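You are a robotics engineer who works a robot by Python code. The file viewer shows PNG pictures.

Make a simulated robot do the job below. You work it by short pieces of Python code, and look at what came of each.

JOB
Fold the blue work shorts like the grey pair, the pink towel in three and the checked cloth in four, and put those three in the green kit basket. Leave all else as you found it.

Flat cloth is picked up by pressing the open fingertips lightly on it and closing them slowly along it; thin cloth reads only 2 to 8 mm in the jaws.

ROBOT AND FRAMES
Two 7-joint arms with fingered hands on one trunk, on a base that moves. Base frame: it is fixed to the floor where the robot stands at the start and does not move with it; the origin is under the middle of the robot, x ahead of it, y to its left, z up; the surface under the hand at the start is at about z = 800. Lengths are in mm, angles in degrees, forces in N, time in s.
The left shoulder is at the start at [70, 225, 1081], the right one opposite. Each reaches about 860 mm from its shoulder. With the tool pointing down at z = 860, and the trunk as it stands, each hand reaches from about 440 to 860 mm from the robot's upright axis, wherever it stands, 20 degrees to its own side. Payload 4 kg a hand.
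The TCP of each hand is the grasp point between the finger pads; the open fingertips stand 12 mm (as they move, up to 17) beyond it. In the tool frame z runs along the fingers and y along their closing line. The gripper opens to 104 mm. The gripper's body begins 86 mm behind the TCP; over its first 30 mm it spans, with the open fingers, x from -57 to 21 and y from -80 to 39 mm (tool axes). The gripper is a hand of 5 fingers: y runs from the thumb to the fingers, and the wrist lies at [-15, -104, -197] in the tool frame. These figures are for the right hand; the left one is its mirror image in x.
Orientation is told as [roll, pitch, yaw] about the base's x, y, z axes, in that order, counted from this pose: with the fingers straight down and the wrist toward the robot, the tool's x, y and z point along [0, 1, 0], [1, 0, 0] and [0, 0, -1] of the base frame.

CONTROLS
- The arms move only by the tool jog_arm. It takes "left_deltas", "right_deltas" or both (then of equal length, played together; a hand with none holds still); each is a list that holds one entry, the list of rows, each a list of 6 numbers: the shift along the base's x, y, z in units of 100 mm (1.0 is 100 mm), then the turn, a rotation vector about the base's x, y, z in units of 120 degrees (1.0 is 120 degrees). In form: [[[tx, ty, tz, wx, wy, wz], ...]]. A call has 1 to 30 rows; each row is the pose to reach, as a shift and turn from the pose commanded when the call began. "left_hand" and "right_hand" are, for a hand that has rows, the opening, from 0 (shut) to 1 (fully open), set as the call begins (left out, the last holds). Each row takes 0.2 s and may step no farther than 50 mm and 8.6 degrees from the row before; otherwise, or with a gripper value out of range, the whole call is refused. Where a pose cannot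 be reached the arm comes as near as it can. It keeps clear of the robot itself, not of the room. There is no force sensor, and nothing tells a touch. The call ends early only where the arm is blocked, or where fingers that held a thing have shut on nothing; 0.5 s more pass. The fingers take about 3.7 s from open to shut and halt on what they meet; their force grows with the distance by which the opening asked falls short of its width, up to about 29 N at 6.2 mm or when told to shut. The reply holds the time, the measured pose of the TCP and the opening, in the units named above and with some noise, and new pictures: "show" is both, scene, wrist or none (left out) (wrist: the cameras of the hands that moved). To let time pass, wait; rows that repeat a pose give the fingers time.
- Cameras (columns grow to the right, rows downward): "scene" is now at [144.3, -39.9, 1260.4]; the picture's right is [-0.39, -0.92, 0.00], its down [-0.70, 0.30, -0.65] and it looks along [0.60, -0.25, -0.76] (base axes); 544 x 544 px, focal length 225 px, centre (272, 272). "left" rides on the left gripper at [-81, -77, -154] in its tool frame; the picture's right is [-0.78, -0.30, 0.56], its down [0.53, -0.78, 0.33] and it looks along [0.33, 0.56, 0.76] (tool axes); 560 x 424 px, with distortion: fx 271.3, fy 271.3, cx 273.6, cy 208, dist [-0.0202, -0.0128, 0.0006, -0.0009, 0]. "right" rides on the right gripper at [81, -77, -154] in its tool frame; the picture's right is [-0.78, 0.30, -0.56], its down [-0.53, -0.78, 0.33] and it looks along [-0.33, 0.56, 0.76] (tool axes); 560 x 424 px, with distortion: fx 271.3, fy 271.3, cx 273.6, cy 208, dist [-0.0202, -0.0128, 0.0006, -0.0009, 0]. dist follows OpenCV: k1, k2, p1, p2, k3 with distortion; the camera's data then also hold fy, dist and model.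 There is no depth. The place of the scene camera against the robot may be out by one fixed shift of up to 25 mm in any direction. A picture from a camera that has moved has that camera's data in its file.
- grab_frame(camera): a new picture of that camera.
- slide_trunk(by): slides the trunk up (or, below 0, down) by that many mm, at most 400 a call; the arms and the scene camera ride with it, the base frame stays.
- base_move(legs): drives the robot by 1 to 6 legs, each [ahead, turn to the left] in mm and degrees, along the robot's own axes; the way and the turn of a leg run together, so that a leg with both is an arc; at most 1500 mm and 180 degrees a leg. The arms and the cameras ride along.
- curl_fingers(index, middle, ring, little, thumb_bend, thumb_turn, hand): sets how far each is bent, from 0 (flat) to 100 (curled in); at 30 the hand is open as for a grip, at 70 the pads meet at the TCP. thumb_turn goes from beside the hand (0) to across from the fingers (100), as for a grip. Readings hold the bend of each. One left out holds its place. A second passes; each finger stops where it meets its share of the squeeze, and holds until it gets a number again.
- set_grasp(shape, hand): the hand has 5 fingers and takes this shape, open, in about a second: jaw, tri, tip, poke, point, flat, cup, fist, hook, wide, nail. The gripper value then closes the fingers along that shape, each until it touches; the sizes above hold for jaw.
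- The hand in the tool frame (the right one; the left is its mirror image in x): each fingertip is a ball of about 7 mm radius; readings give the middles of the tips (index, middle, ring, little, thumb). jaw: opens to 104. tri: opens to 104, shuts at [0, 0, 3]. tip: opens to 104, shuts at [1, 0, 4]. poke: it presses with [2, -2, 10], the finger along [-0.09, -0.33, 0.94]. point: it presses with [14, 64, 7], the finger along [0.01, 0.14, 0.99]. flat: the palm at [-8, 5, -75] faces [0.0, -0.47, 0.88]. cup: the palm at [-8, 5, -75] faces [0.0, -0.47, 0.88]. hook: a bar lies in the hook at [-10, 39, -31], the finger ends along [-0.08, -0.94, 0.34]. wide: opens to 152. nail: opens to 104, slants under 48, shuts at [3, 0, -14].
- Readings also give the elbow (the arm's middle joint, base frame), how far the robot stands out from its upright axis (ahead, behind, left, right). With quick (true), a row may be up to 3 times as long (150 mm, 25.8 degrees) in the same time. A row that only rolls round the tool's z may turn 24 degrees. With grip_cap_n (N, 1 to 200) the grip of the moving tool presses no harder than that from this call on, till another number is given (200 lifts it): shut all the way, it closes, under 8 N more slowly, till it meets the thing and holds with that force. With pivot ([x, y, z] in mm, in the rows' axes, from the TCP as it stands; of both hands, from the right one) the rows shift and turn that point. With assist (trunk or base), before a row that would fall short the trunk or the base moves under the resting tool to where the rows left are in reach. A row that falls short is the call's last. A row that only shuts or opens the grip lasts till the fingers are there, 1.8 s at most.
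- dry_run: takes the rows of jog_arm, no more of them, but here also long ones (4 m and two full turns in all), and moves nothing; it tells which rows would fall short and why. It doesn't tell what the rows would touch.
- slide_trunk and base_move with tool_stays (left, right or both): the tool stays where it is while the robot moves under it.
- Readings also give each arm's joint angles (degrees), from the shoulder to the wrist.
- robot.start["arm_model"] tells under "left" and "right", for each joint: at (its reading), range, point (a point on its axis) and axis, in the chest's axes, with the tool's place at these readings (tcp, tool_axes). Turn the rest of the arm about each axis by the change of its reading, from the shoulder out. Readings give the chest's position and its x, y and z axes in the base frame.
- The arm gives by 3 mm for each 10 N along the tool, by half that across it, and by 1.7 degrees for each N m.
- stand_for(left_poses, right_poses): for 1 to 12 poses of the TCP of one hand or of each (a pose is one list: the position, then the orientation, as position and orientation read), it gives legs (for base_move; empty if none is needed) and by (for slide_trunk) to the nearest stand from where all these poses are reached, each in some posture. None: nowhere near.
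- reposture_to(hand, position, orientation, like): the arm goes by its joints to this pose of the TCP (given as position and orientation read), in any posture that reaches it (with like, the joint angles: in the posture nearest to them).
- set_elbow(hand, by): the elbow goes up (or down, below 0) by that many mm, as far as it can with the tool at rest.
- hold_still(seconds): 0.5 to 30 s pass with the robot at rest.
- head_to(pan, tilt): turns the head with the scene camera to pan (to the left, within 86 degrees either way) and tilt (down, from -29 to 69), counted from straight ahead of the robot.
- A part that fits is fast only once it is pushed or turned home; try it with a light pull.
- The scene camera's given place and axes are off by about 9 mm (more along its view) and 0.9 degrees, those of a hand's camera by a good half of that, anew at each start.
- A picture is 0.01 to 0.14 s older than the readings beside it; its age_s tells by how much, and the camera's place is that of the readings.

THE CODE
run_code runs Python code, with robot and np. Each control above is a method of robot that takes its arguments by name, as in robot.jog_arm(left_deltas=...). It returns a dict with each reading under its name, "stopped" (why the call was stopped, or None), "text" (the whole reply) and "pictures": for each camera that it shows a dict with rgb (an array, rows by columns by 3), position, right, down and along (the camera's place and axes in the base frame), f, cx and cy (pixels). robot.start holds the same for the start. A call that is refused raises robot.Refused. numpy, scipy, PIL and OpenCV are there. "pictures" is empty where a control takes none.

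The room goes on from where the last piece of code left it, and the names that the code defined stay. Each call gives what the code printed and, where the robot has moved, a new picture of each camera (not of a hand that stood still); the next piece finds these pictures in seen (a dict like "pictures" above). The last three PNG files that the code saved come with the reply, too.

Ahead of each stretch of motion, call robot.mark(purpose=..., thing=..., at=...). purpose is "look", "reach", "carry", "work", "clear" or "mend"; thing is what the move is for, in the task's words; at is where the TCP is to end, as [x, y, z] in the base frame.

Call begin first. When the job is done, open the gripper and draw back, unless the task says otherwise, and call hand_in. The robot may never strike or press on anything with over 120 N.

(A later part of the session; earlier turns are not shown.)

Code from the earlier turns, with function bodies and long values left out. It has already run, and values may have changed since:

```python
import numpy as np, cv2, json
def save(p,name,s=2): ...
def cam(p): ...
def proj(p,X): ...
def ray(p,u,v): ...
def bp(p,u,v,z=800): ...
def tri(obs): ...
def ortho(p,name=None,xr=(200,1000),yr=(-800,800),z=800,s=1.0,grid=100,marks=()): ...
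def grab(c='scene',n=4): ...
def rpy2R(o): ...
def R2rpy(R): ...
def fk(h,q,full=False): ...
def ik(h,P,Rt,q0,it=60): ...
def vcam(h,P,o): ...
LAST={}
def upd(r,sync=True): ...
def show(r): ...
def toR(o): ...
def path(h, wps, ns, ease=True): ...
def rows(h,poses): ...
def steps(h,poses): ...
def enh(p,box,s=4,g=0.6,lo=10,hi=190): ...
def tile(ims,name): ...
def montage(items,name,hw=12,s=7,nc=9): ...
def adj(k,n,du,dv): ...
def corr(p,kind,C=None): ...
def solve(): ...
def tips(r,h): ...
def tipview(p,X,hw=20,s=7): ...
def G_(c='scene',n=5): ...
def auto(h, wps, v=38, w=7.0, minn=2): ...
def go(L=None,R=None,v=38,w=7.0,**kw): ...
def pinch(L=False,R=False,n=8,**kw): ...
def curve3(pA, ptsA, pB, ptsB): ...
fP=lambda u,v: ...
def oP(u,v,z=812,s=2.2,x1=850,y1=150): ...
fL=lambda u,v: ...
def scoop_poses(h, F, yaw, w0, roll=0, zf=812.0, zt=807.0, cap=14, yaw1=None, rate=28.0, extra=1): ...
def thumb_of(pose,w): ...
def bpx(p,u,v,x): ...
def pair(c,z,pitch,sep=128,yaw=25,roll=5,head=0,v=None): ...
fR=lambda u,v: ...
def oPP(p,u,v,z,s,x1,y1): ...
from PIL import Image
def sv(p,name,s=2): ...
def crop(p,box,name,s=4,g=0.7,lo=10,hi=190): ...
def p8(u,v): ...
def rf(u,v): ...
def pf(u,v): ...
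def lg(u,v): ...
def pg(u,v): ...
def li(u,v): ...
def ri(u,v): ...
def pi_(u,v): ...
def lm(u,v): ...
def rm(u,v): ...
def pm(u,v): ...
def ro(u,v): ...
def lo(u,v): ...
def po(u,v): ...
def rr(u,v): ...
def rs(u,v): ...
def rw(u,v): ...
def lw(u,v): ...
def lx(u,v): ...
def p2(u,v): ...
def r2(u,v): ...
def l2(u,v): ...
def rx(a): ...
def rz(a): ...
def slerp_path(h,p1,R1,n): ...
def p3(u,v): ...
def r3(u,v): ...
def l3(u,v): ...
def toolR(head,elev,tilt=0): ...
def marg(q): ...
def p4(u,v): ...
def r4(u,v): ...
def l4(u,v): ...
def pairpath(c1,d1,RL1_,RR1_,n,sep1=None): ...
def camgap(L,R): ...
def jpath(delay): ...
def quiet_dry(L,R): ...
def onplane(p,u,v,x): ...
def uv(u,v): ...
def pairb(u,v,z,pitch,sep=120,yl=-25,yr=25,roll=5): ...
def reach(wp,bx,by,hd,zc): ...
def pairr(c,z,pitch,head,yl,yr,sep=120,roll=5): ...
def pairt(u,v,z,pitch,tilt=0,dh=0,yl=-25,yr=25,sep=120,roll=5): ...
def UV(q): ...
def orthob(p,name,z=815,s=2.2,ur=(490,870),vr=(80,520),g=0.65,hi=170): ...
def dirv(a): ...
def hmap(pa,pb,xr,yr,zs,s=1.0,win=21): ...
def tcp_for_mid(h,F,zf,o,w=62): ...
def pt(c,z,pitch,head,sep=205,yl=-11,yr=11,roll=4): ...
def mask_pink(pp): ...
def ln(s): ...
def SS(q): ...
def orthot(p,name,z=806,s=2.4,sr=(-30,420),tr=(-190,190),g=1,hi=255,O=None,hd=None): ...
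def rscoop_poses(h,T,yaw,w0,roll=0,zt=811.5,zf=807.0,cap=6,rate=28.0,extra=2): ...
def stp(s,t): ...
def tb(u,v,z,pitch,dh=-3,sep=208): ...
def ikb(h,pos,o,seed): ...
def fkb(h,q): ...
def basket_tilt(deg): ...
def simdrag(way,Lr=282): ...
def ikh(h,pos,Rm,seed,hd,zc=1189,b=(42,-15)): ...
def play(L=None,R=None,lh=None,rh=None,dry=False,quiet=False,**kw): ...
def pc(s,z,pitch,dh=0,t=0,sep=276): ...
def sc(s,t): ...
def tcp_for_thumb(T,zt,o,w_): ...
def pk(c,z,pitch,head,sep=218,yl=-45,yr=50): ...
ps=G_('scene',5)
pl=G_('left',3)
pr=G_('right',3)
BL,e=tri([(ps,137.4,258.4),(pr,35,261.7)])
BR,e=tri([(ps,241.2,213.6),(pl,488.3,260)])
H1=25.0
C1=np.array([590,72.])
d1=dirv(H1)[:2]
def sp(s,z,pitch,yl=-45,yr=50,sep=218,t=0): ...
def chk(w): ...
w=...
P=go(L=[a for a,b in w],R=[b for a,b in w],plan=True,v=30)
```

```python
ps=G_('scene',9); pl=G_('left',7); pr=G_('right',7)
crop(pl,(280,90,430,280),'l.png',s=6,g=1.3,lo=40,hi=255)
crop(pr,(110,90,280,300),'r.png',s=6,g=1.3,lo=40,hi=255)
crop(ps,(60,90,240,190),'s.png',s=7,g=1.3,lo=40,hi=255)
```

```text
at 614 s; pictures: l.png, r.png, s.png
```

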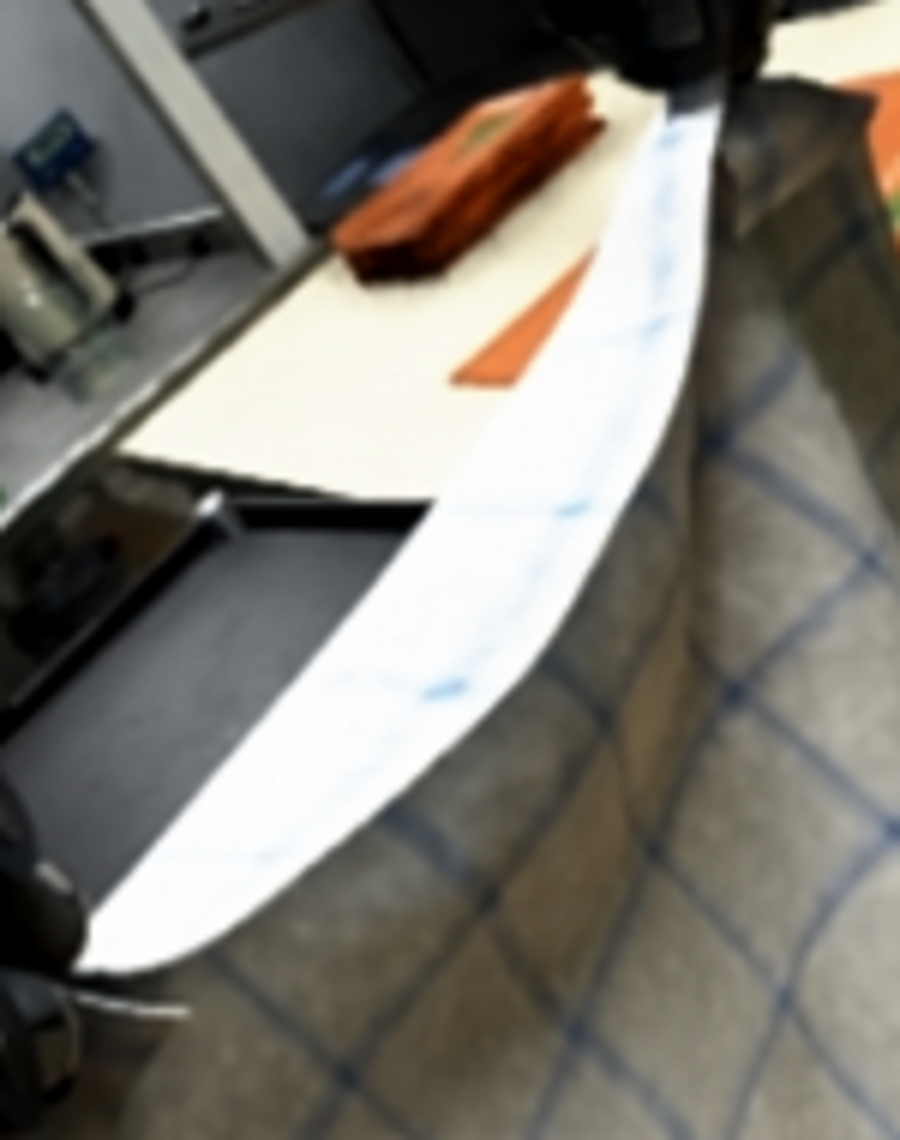

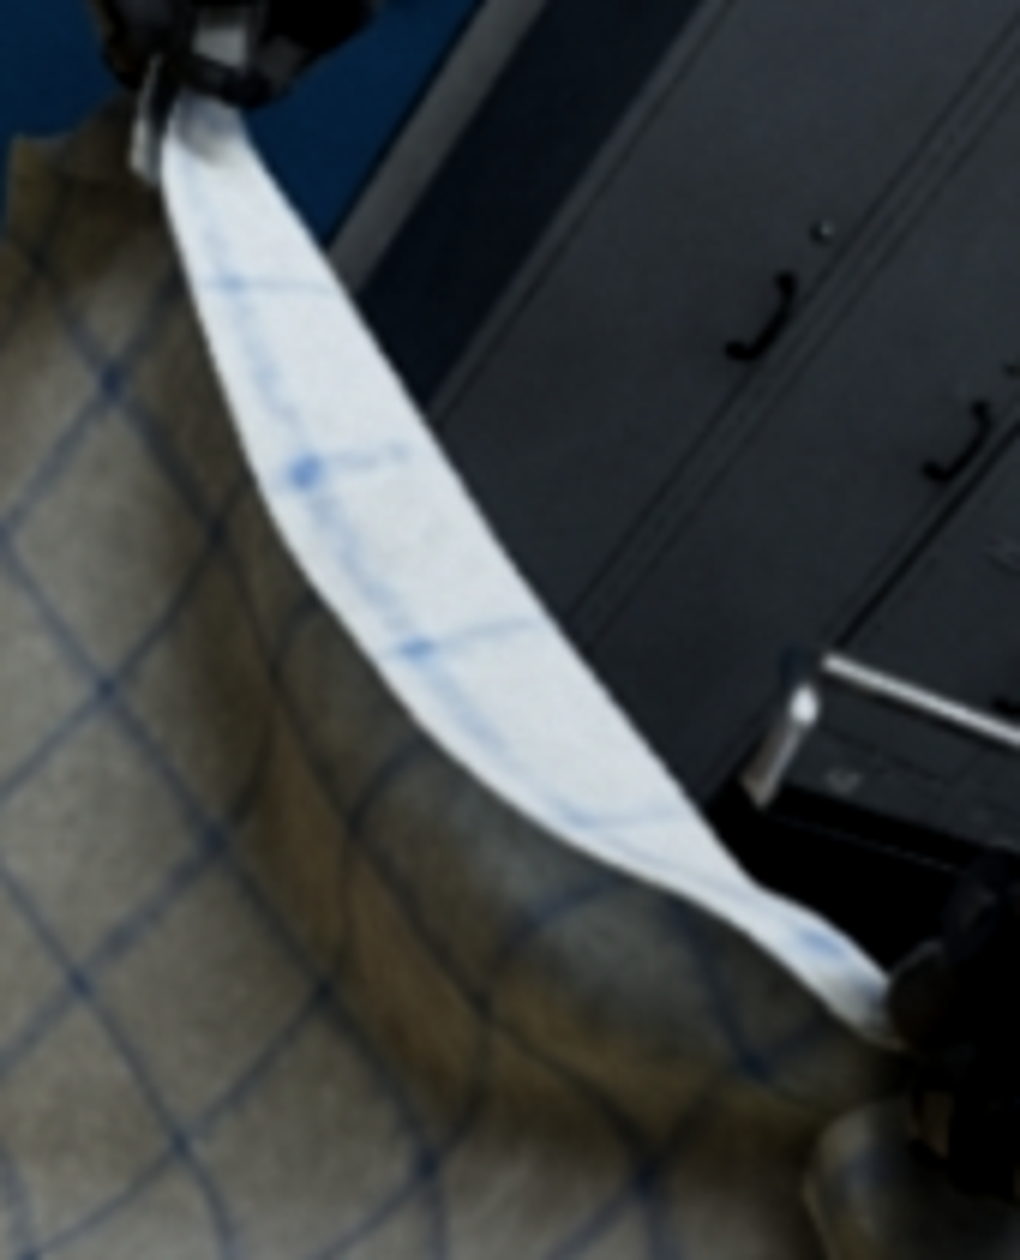

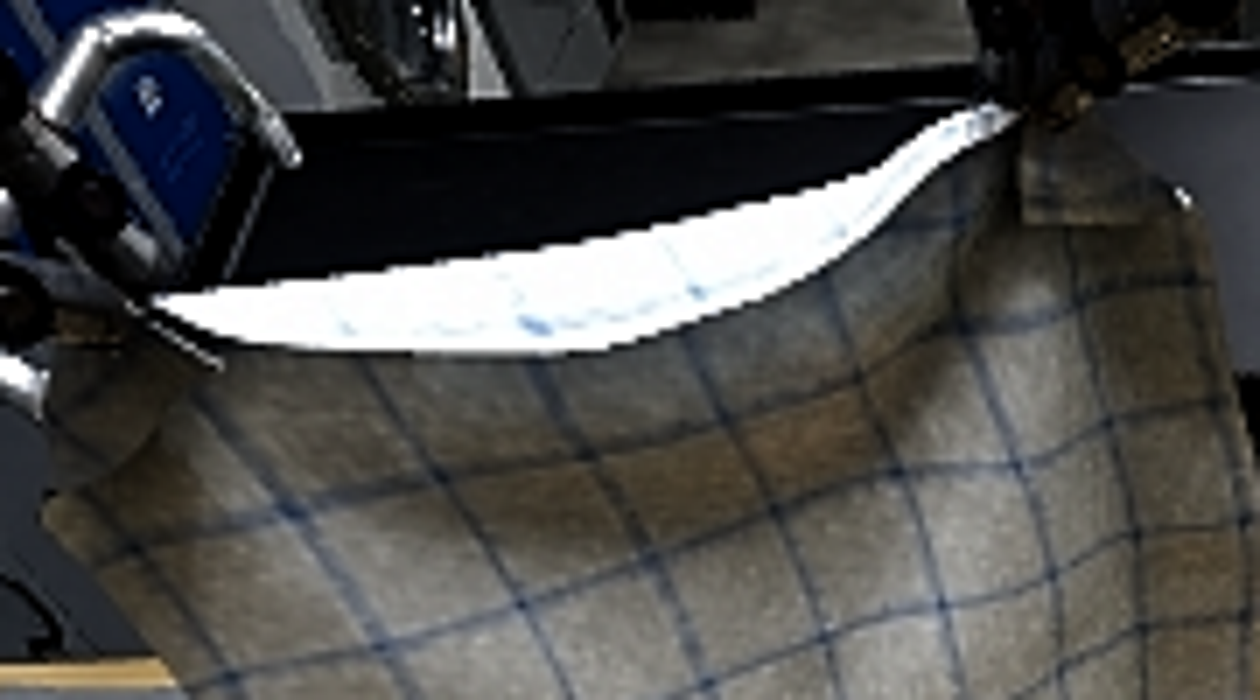

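```python
H1=6.0; C1=np.array([550,95.]); d1=dirv(H1)[:2]
w=[sp(200,1152,-38,-50,52,219),sp(160,1125,-35,-54,56,220),sp(95,1097,-28,-60,62,222),sp(10,1020,-18,-68,70,224),sp(-80,925,-5,-72,72,225),sp(-145,852,6,-72,72,225),sp(-157,819,8,-72,72,225)]
chk(w)
P=go(L=[a for a,b in w],R=[b for a,b in w],plan=True,v=25)
print(len(P['left']),quiet_dry(P['left'],P['right']),camgap(P['left'],P['right']))
```

```text
[ 737.  225. 1152.] [ 94.  72. -86.  86. 132. -31. -43.] 0.0 | [ 760.    7. 1152.] [ 84.   5. -61.  50. 108. -41. -41.] 0.3
[ 698.  221. 1125.] [ 92.  76. -86.  93. 133. -33. -45.] 0.0 | [ 721.    2. 1125.] [ 81.  11. -64.  61. 107. -43. -37.] 0.1
[ 633.  215. 1097.] [ 93.  82. -88. 102. 129. -39. -42.] 0.0 | [ 656.   -5. 1097.] [ 80.  18. -68.  75. 105. -46. -31.] 0.0
[ 548.  207. 1020.] [ 90.  89. -92. 115. 123. -41. -44.] 0.1 | [ 572.  -15. 1020.] [ 77.  24. -74.  91. 101. -49. -28.] 0.2
[459. 199. 925.] [ 83.  92. -99. 129. 101. -39. -31.] 0.0 | [482. -25. 925.] [ 76.  28. -87. 106.  85. -49. -12.] 0.0
[394. 192. 852.] [  75.   89. -106.  136.   70.  -38.   -7.] 0.1 | [418. -32. 852.] [ 74.  25. -97. 113.  69. -52.   3.] 0.0
[382. 190. 819.] [  71.   85. -110.  135.   60.  -36.   -0.] 0.0 | [406. -33. 819.] [  71.   24. -100.  112.   65.  -52.    5.] 0.0
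26 every row is in reach 279.20924821342373
at 614 s; pictures: scene
```

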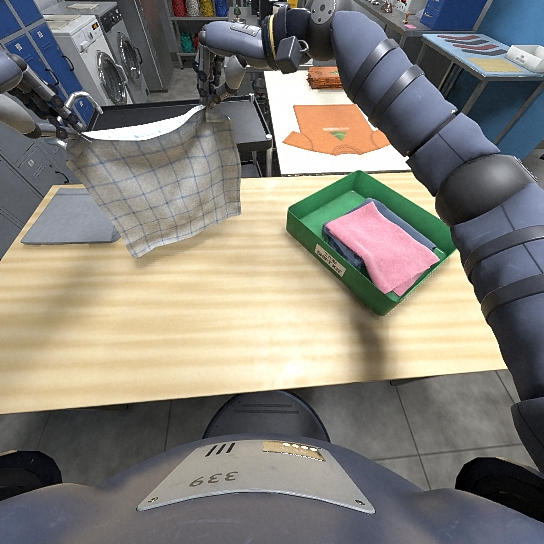

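```python
robot.mark(purpose='work',thing='checked cloth (lay it out flat)',at=[548,207,1020])
w1=w[:4]
P=go(L=[a for a,b in w1],R=[b for a,b in w1],plan=True,v=22)
t=quiet_dry(P['left'],P['right']); print(t)
if 'every row' in t:
    r=play(P['left'],P['right'])
    print(r['left_fingertips'][4],r['right_fingertips'][4])
    ps=G_('scene',5); pl=G_('left',3); pr=G_('right',3)
    crop(ps,(40,100,330,340),'s.png',s=4,g=1.1,lo=20,hi=255)
    Image.fromarray(np.hstack([pl['rgb'],pr['rgb']]).astype(np.uint8)).resize((1680,636)).save('w.png')
```

```text
every row is in reach
t 617.6 stopped None chest [40.5, -16.7, 1188.3] base [41.4, -18.4, -8.8]
  left [547.9, 206.6, 1019.6] [0.0, -18.5, -61.9] w 0.0 q [84.7, 89.1, -87.3, 115.2, 123.7, -40.8, -43.9] elb [219.0, 517.0, 1187.0]
  right [571.2, -15.4, 1019.5] [-0.3, -18.1, 75.7] w 0.0 q [77.9, 24.9, -75.7, 91.3, 101.3, -48.0, -27.4] elb [355.0, -416.0, 1129.0]
[0.5, -11.2, 1.5] [-1.7, -6.9, 1.6]
at 618 s; pictures: scene, right, left, s.png, w.png
```

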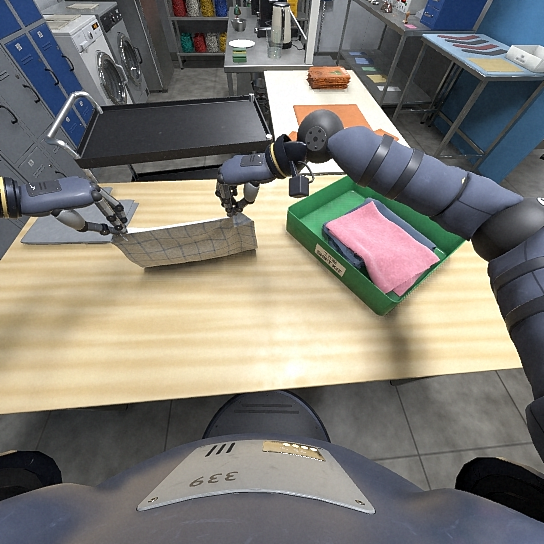

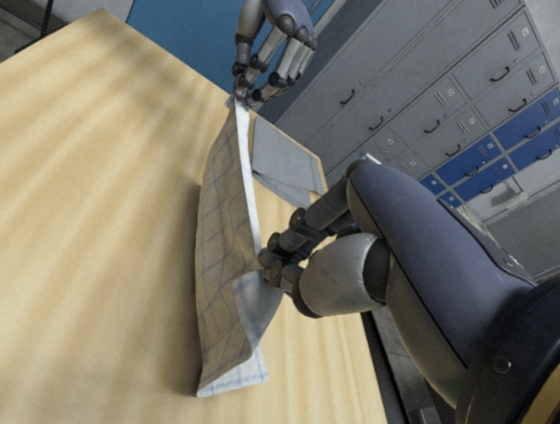

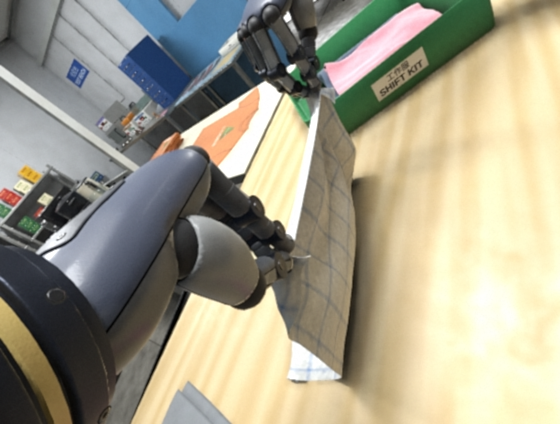

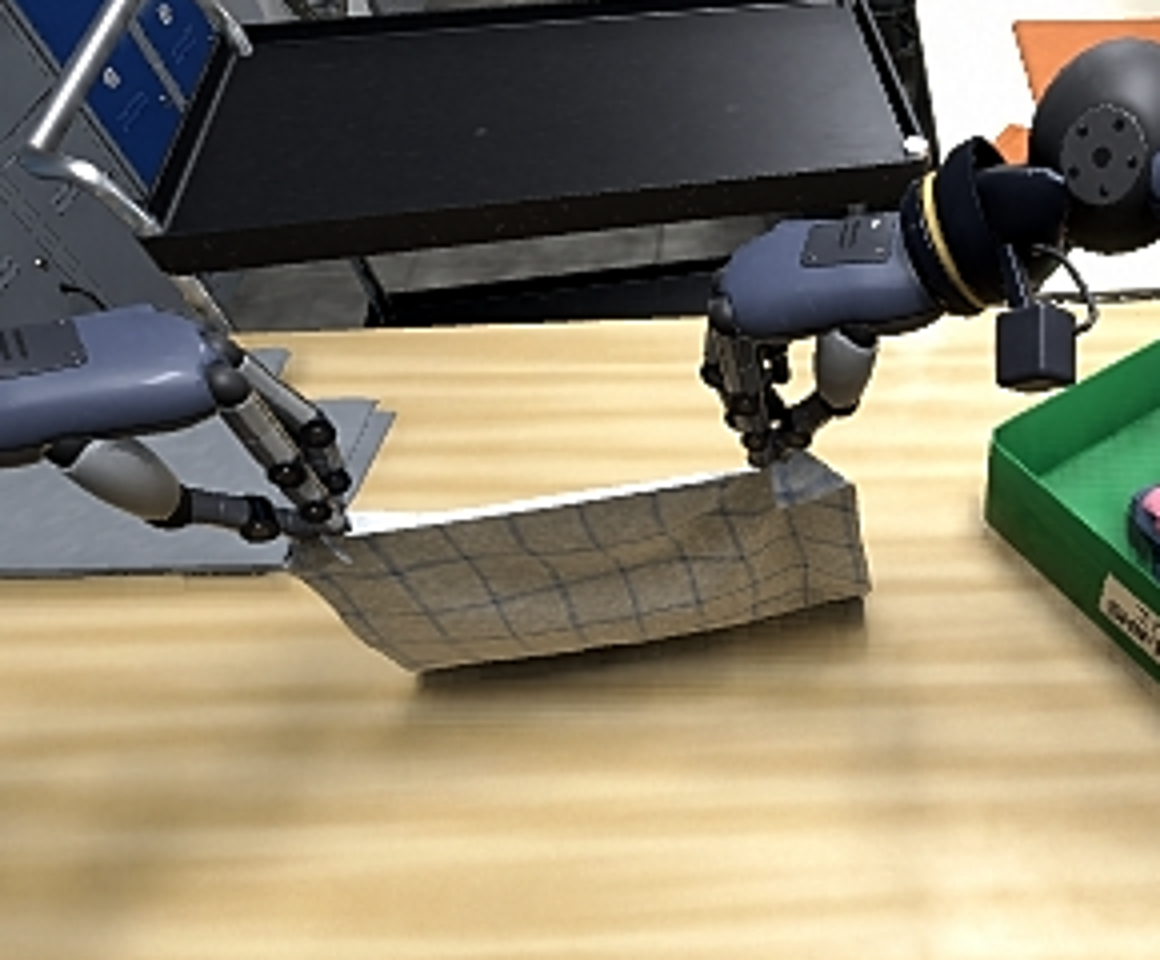

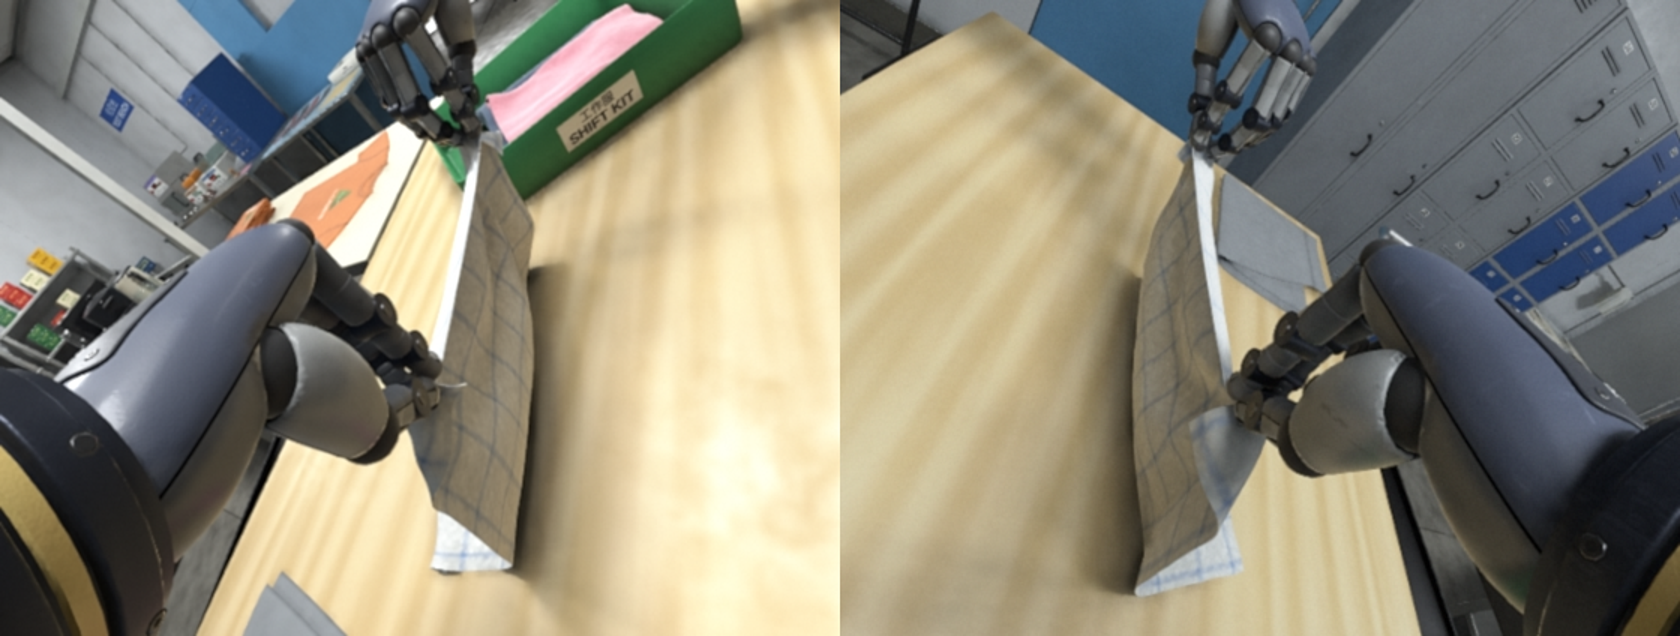

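```python
robot.mark(purpose='work',thing='checked cloth (lay it out flat)',at=[382,189,820])
w1=[sp(-80,925,-5,-68,70,222),sp(-148,852,7,-68,70,222),sp(-160,821,10,-68,70,221)]
P=go(L=[a for a,b in w1],R=[b for a,b in w1],plan=True,v=24)
t=quiet_dry(P['left'],P['right']); print(t)
if 'every row' in t:
    r=play(P['left'],P['right'])
    print(r['left_fingertips'][4],r['right_fingertips'][4])
    ps=G_('scene',5); pl=G_('left',3); pr=G_('right',3)
    ortho(ps,'s.png',xr=(300,800),yr=(-150,350),z=802,s=2,grid=50)
    Image.fromarray(np.hstack([pl['rgb'],pr['rgb']]).astype(np.uint8)).resize((1680,636)).save('w.png')
```

```text
every row is in reach
t 620.6 stopped None chest [40.3, -17.1, 1189.5] base [41.4, -18.4, -8.8]
  left [379.4, 186.7, 822.6] [0.2, 9.6, -61.8] w 0.0 q [70.9, 84.3, -109.1, 137.1, 53.8, -39.6, 9.8] elb [240.0, 510.0, 1167.0]
  right [400.8, -30.6, 821.7] [-0.4, 9.3, 75.6] w 0.0 q [72.1, 23.0, -100.7, 113.1, 62.0, -53.6, 11.2] elb [350.0, -404.0, 1090.0]
[-1.2, -9.2, 0.5] [-2.0, -5.0, 1.3]
at 621 s; pictures: scene, right, left, s.png, w.png
```

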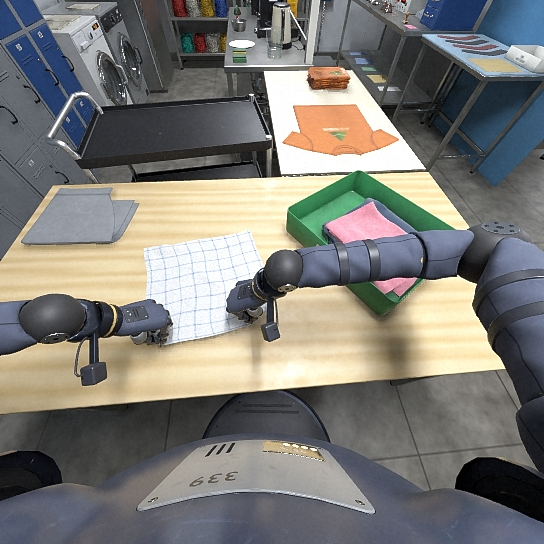

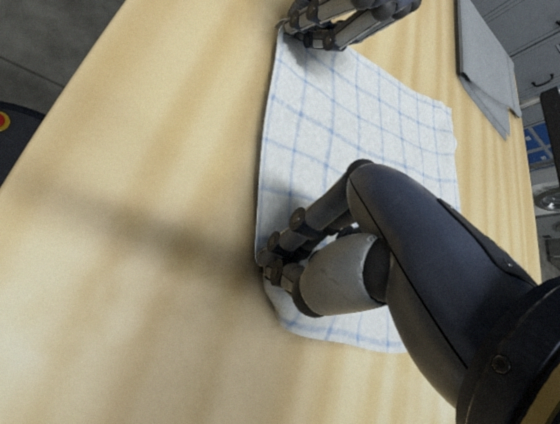

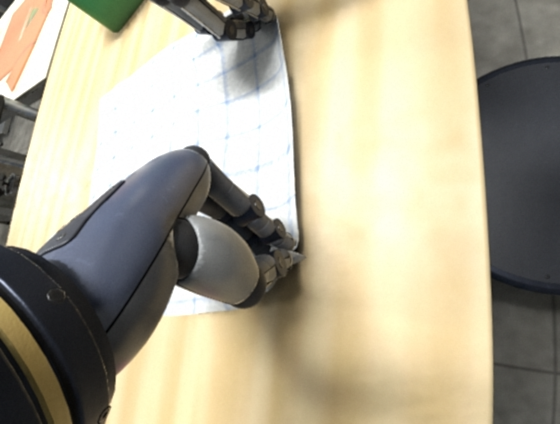

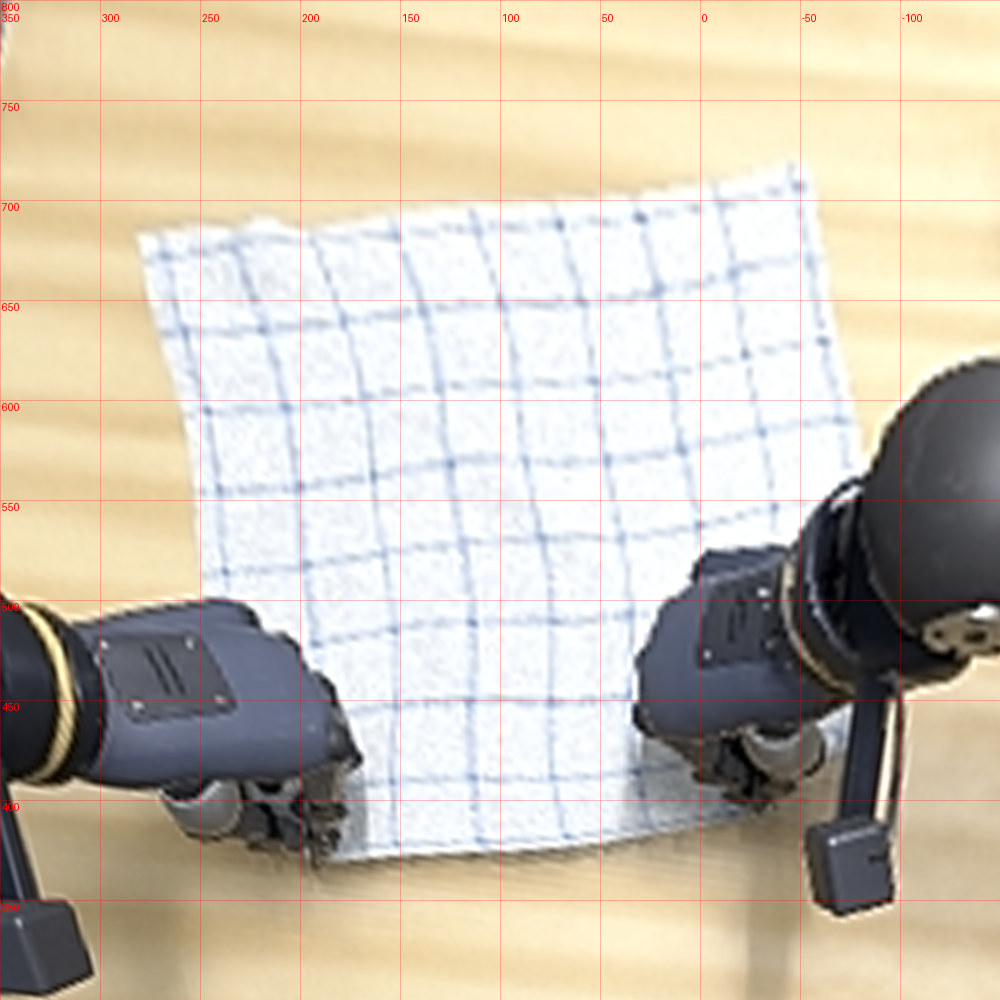

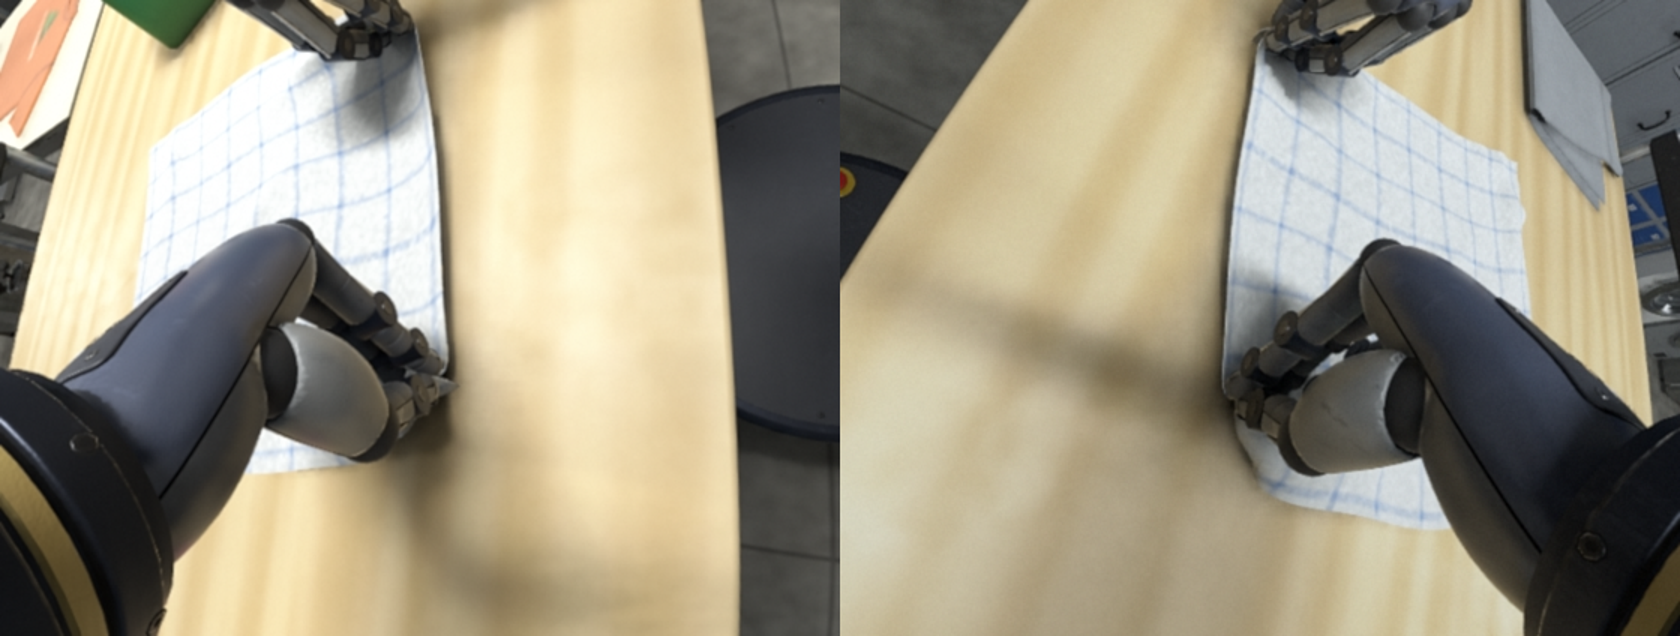

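```python
robot.mark(purpose='clear',thing='checked cloth',at=[382,189,860])
a,b=sp(-160,823,10,-68,70,221)
Lr=slerp_path('left',a[0],rpy2R(a[1]),5); Rr=slerp_path('right',b[0],rpy2R(b[1]),5)
r=play(Lr,Rr,lh=0.52,rh=0.52,quiet=True); print(r['left_width'],r['right_width'])
robot.mark(purpose='reach',thing='checked cloth (middle line)',at=[528,201,850])
w1=[sp(-150,872,5,-62,64,226),pairr([500,82],880,-2,6.5,-25,25,238,2),pairr([542,82],852,-1.2,6.5,-3,3,240,3)]
P=go(L=[a for a,b in w1],R=[b for a,b in w1],plan=True,v=30)
t=quiet_dry(P['left'],P['right']); print(t,camgap(P['left'],P['right']))
if 'every row' in t:
    r=play(P['left'],P['right'])
    ps=G_('scene',5); pl=G_('left',3); pr=G_('right',3)
    mk=[*tips(r,'left')[[0,1,2,4]],*tips(r,'right')[[0,1,2,4]]]
    ortho(ps,'s.png',xr=(300,800),yr=(-150,350),z=802,s=2,grid=50,marks=mk)
    ortho(pl,'l.png',xr=(350,750),yr=(0,350),z=802,s=2.5,grid=50,marks=mk)
    ortho(pr,'r.png',xr=(350,750),yr=(-170,180),z=802,s=2.5,grid=50,marks=mk)
```

```text
54.0 53.3
every row is in reach 102.94549031338532
t 625.4 stopped None chest [40.7, -16.6, 1188.7] base [41.4, -18.4, -8.8]
  left [529.0, 201.5, 852.1] [-2.9, -1.5, 3.8] w 54.0 q [73.9, 73.3, -103.4, 129.5, 26.0, -62.7, 90.9] elb [298.0, 485.0, 1153.0]
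  right [555.6, -37.0, 852.3] [2.8, -1.4, 9.4] w 53.3 q [64.9, 17.3, -87.0, 101.2, 30.7, -72.8, 71.3] elb [351.0, -373.0, 1054.0]
at 625 s; pictures: scene, right, left, s.png, l.png, r.png
```

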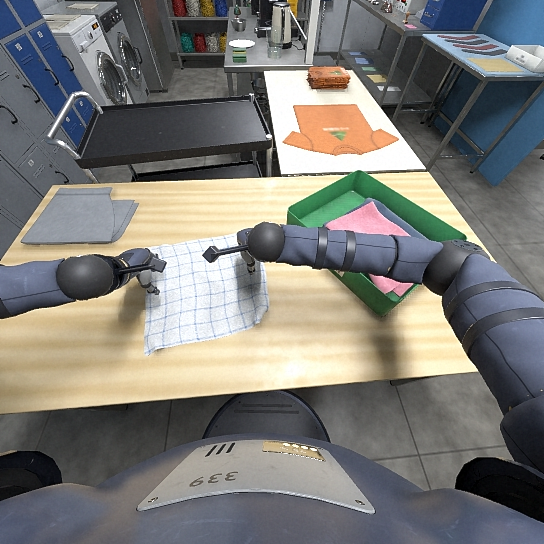

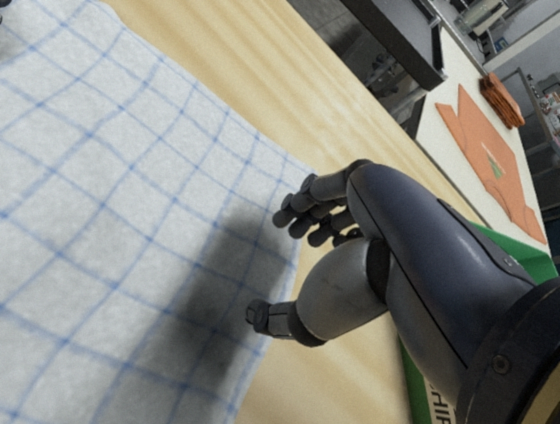

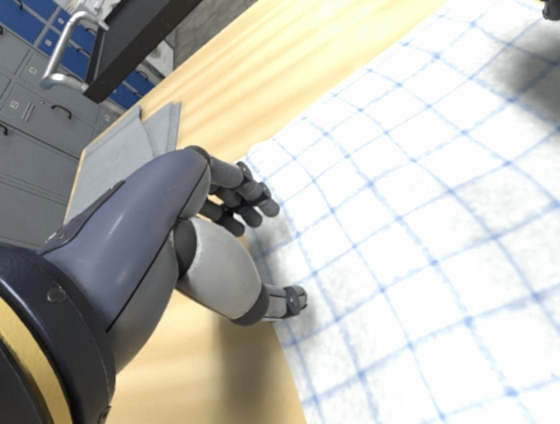

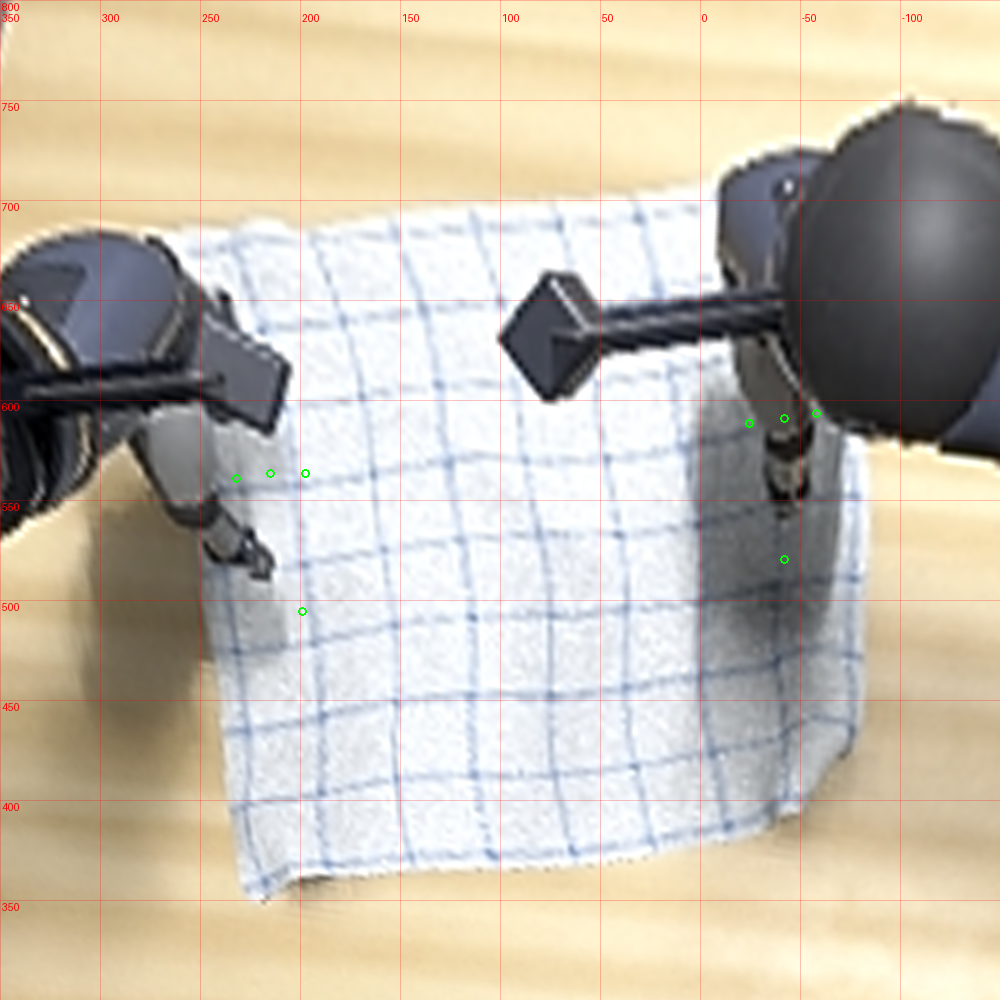

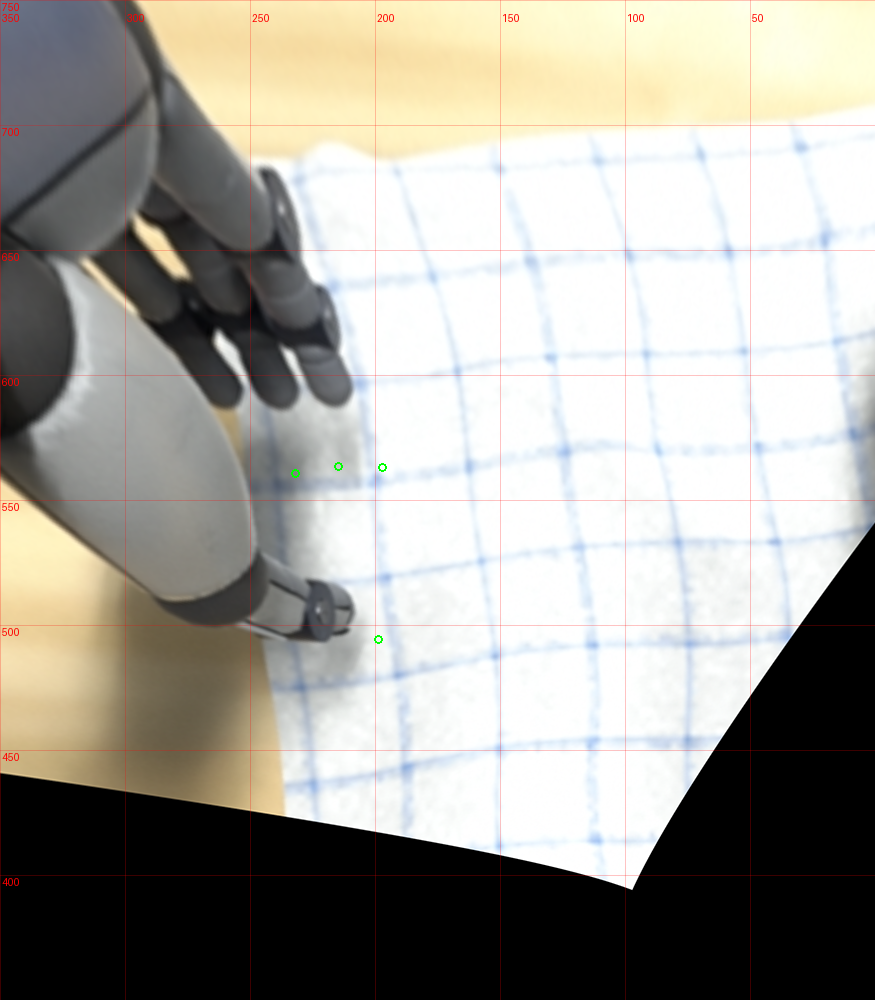

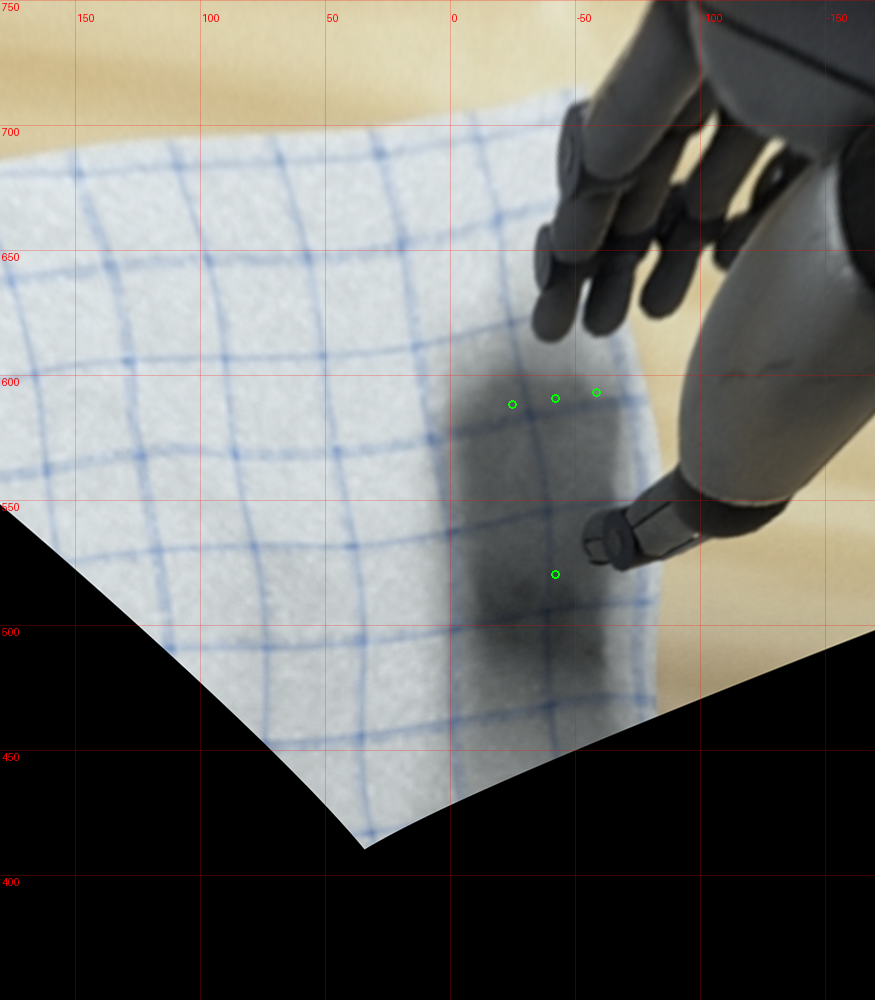

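```python
robot.mark(purpose='reach',thing='checked cloth (middle line)',at=[528,201,808])
w1=[pairr([542,82],820,-1.2,6.5,-3,3,240,3),pairr([542,82],808.5,-1.2,6.5,-3,3,240,3)]
P=go(L=[(*w1[0][0],20),(*w1[1][0],6)],R=[(*w1[0][1],20),(*w1[1][1],6)],plan=True)
r=play(P['left'],P['right'])
print(tips(r,'left').round(1)[:,2],tips(r,'right').round(1)[:,2])
r=pinch(True,True,n=4)
pl=G_('left',3); pr=G_('right',3)
Image.fromarray(np.hstack([pl['rgb'],pr['rgb']]).astype(np.uint8)).resize((1680,636)).save('w.png')
```

```text
t 626.6 stopped None chest [39.0, -17.1, 1189.0] base [41.4, -18.4, -8.8]
  left [528.6, 200.7, 813.0] [-2.9, -1.4, 3.6] w 54.0 q [68.4, 70.4, -104.5, 125.1, 19.7, -59.8, 94.7] elb [307.0, 478.0, 1137.0]
  right [554.7, -37.1, 812.5] [3.0, -1.2, 9.5] w 53.6 q [60.9, 16.8, -88.5, 97.3, 26.9, -68.6, 71.3] elb [342.0, -368.0, 1033.0]
[810.4 809.4 811.8 824.3 809.6] [809.9 809.3 811.6 823.1 808.5]
t 630.2 stopped None chest [39.5, -16.9, 1188.7] base [41.5, -18.4, -8.8]
  left [528.7, 200.8, 811.1] [-2.9, -1.7, 3.6] w 0.0 q [68.1, 70.3, -104.6, 125.1, 18.9, -59.9, 95.2] elb [307.0, 477.0, 1136.0]
  right [555.0, -37.0, 812.3] [2.9, -1.4, 9.6] w 0.0 q [60.9, 16.9, -88.5, 97.5, 26.6, -68.6, 71.4] elb [341.0, -369.0, 1033.0]
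left [[-7.2, 0.1, 3.9], [11.3, -1.8, 2.2], [28.5, -0.7, 1.2], [43.2, 1.4, -12.2], [1.7, -1.7, 0.9]]
right [[6.5, 1.7, 3.7], [-11.1, 0.1, 3.2], [-26.2, -5.0, -1.3], [-42.4, 2.2, -13.7], [0.8, -11.0, 2.6]]
at 630 s; pictures: scene, right, left, w.png
```

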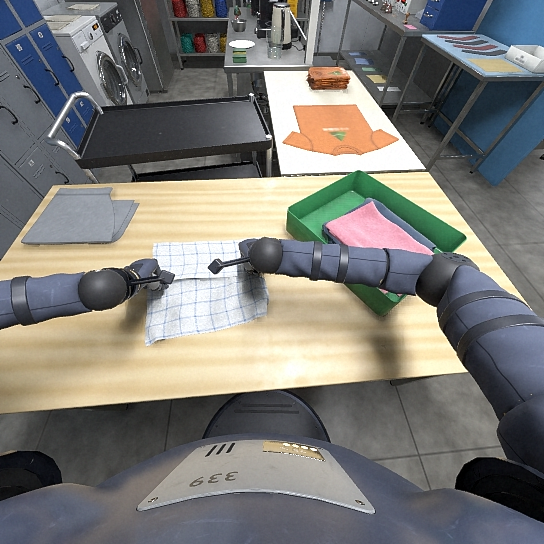

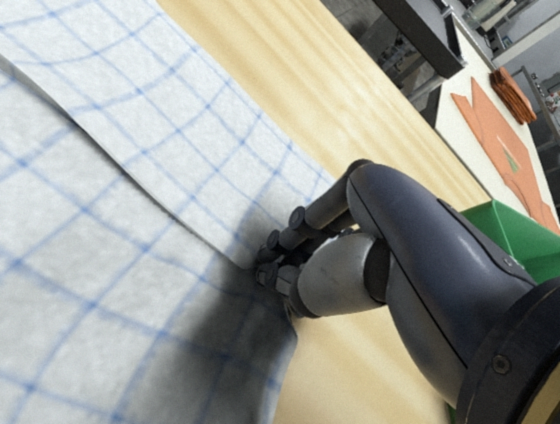

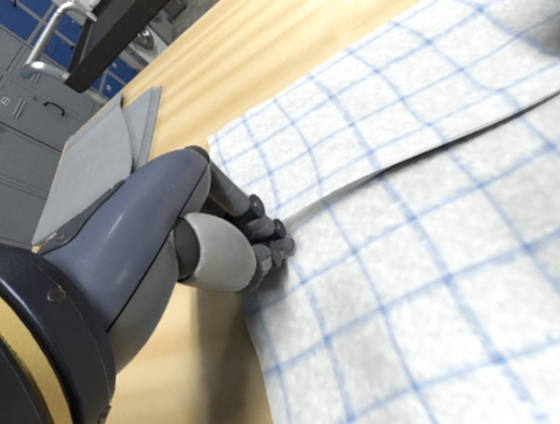

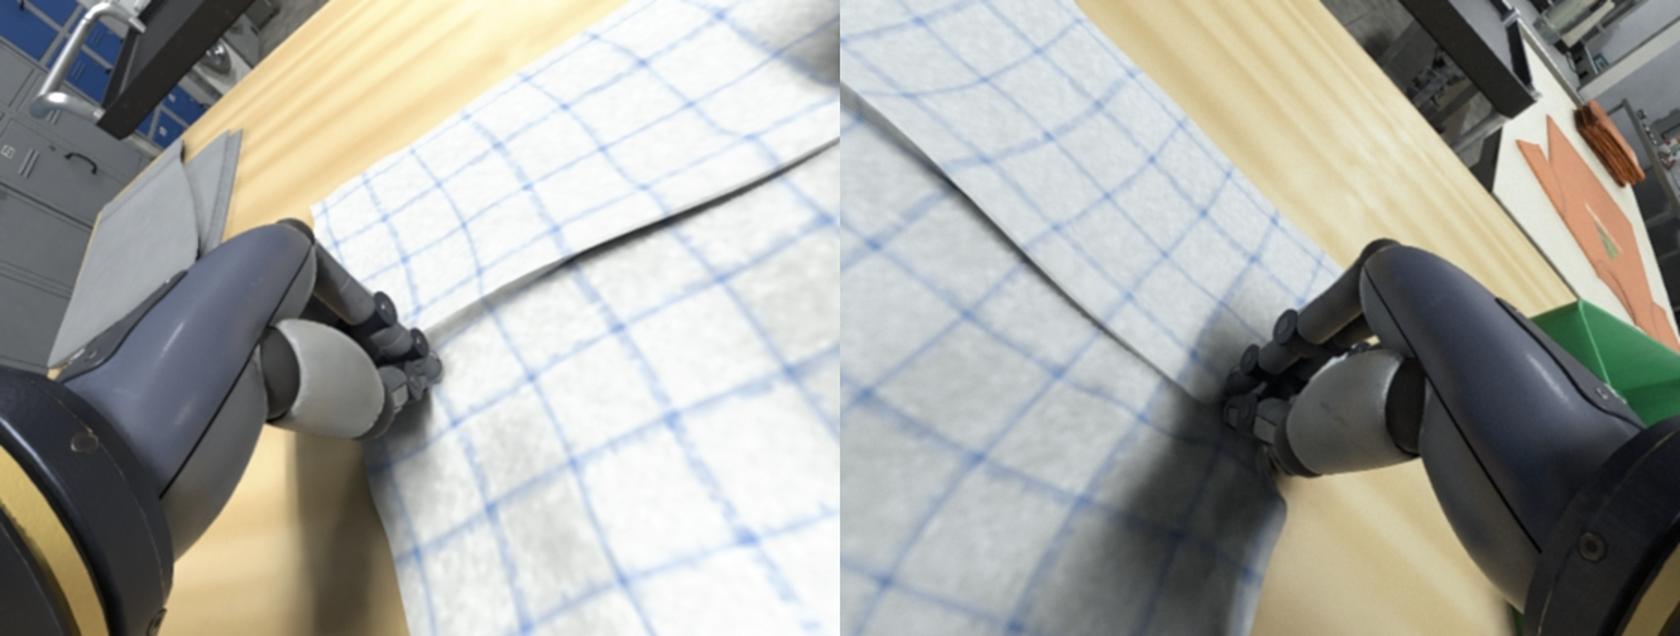

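```python
ps=G_('scene',5)
mk=[*tips(r,'left')[[0,1,2,4]],*tips(r,'right')[[0,1,2,4]]]
ortho(ps,'s.png',xr=(300,800),yr=(-150,350),z=802,s=2,grid=50,marks=mk)
ortho(pl,'l.png',xr=(420,700),yr=(60,300),z=802,s=3.6,grid=20,marks=mk)
crop(pl,(220,160,400,320),'c.png',s=6,g=1.4,lo=20,hi=255)
```

```text
at 632 s; pictures: s.png, l.png, c.png
```

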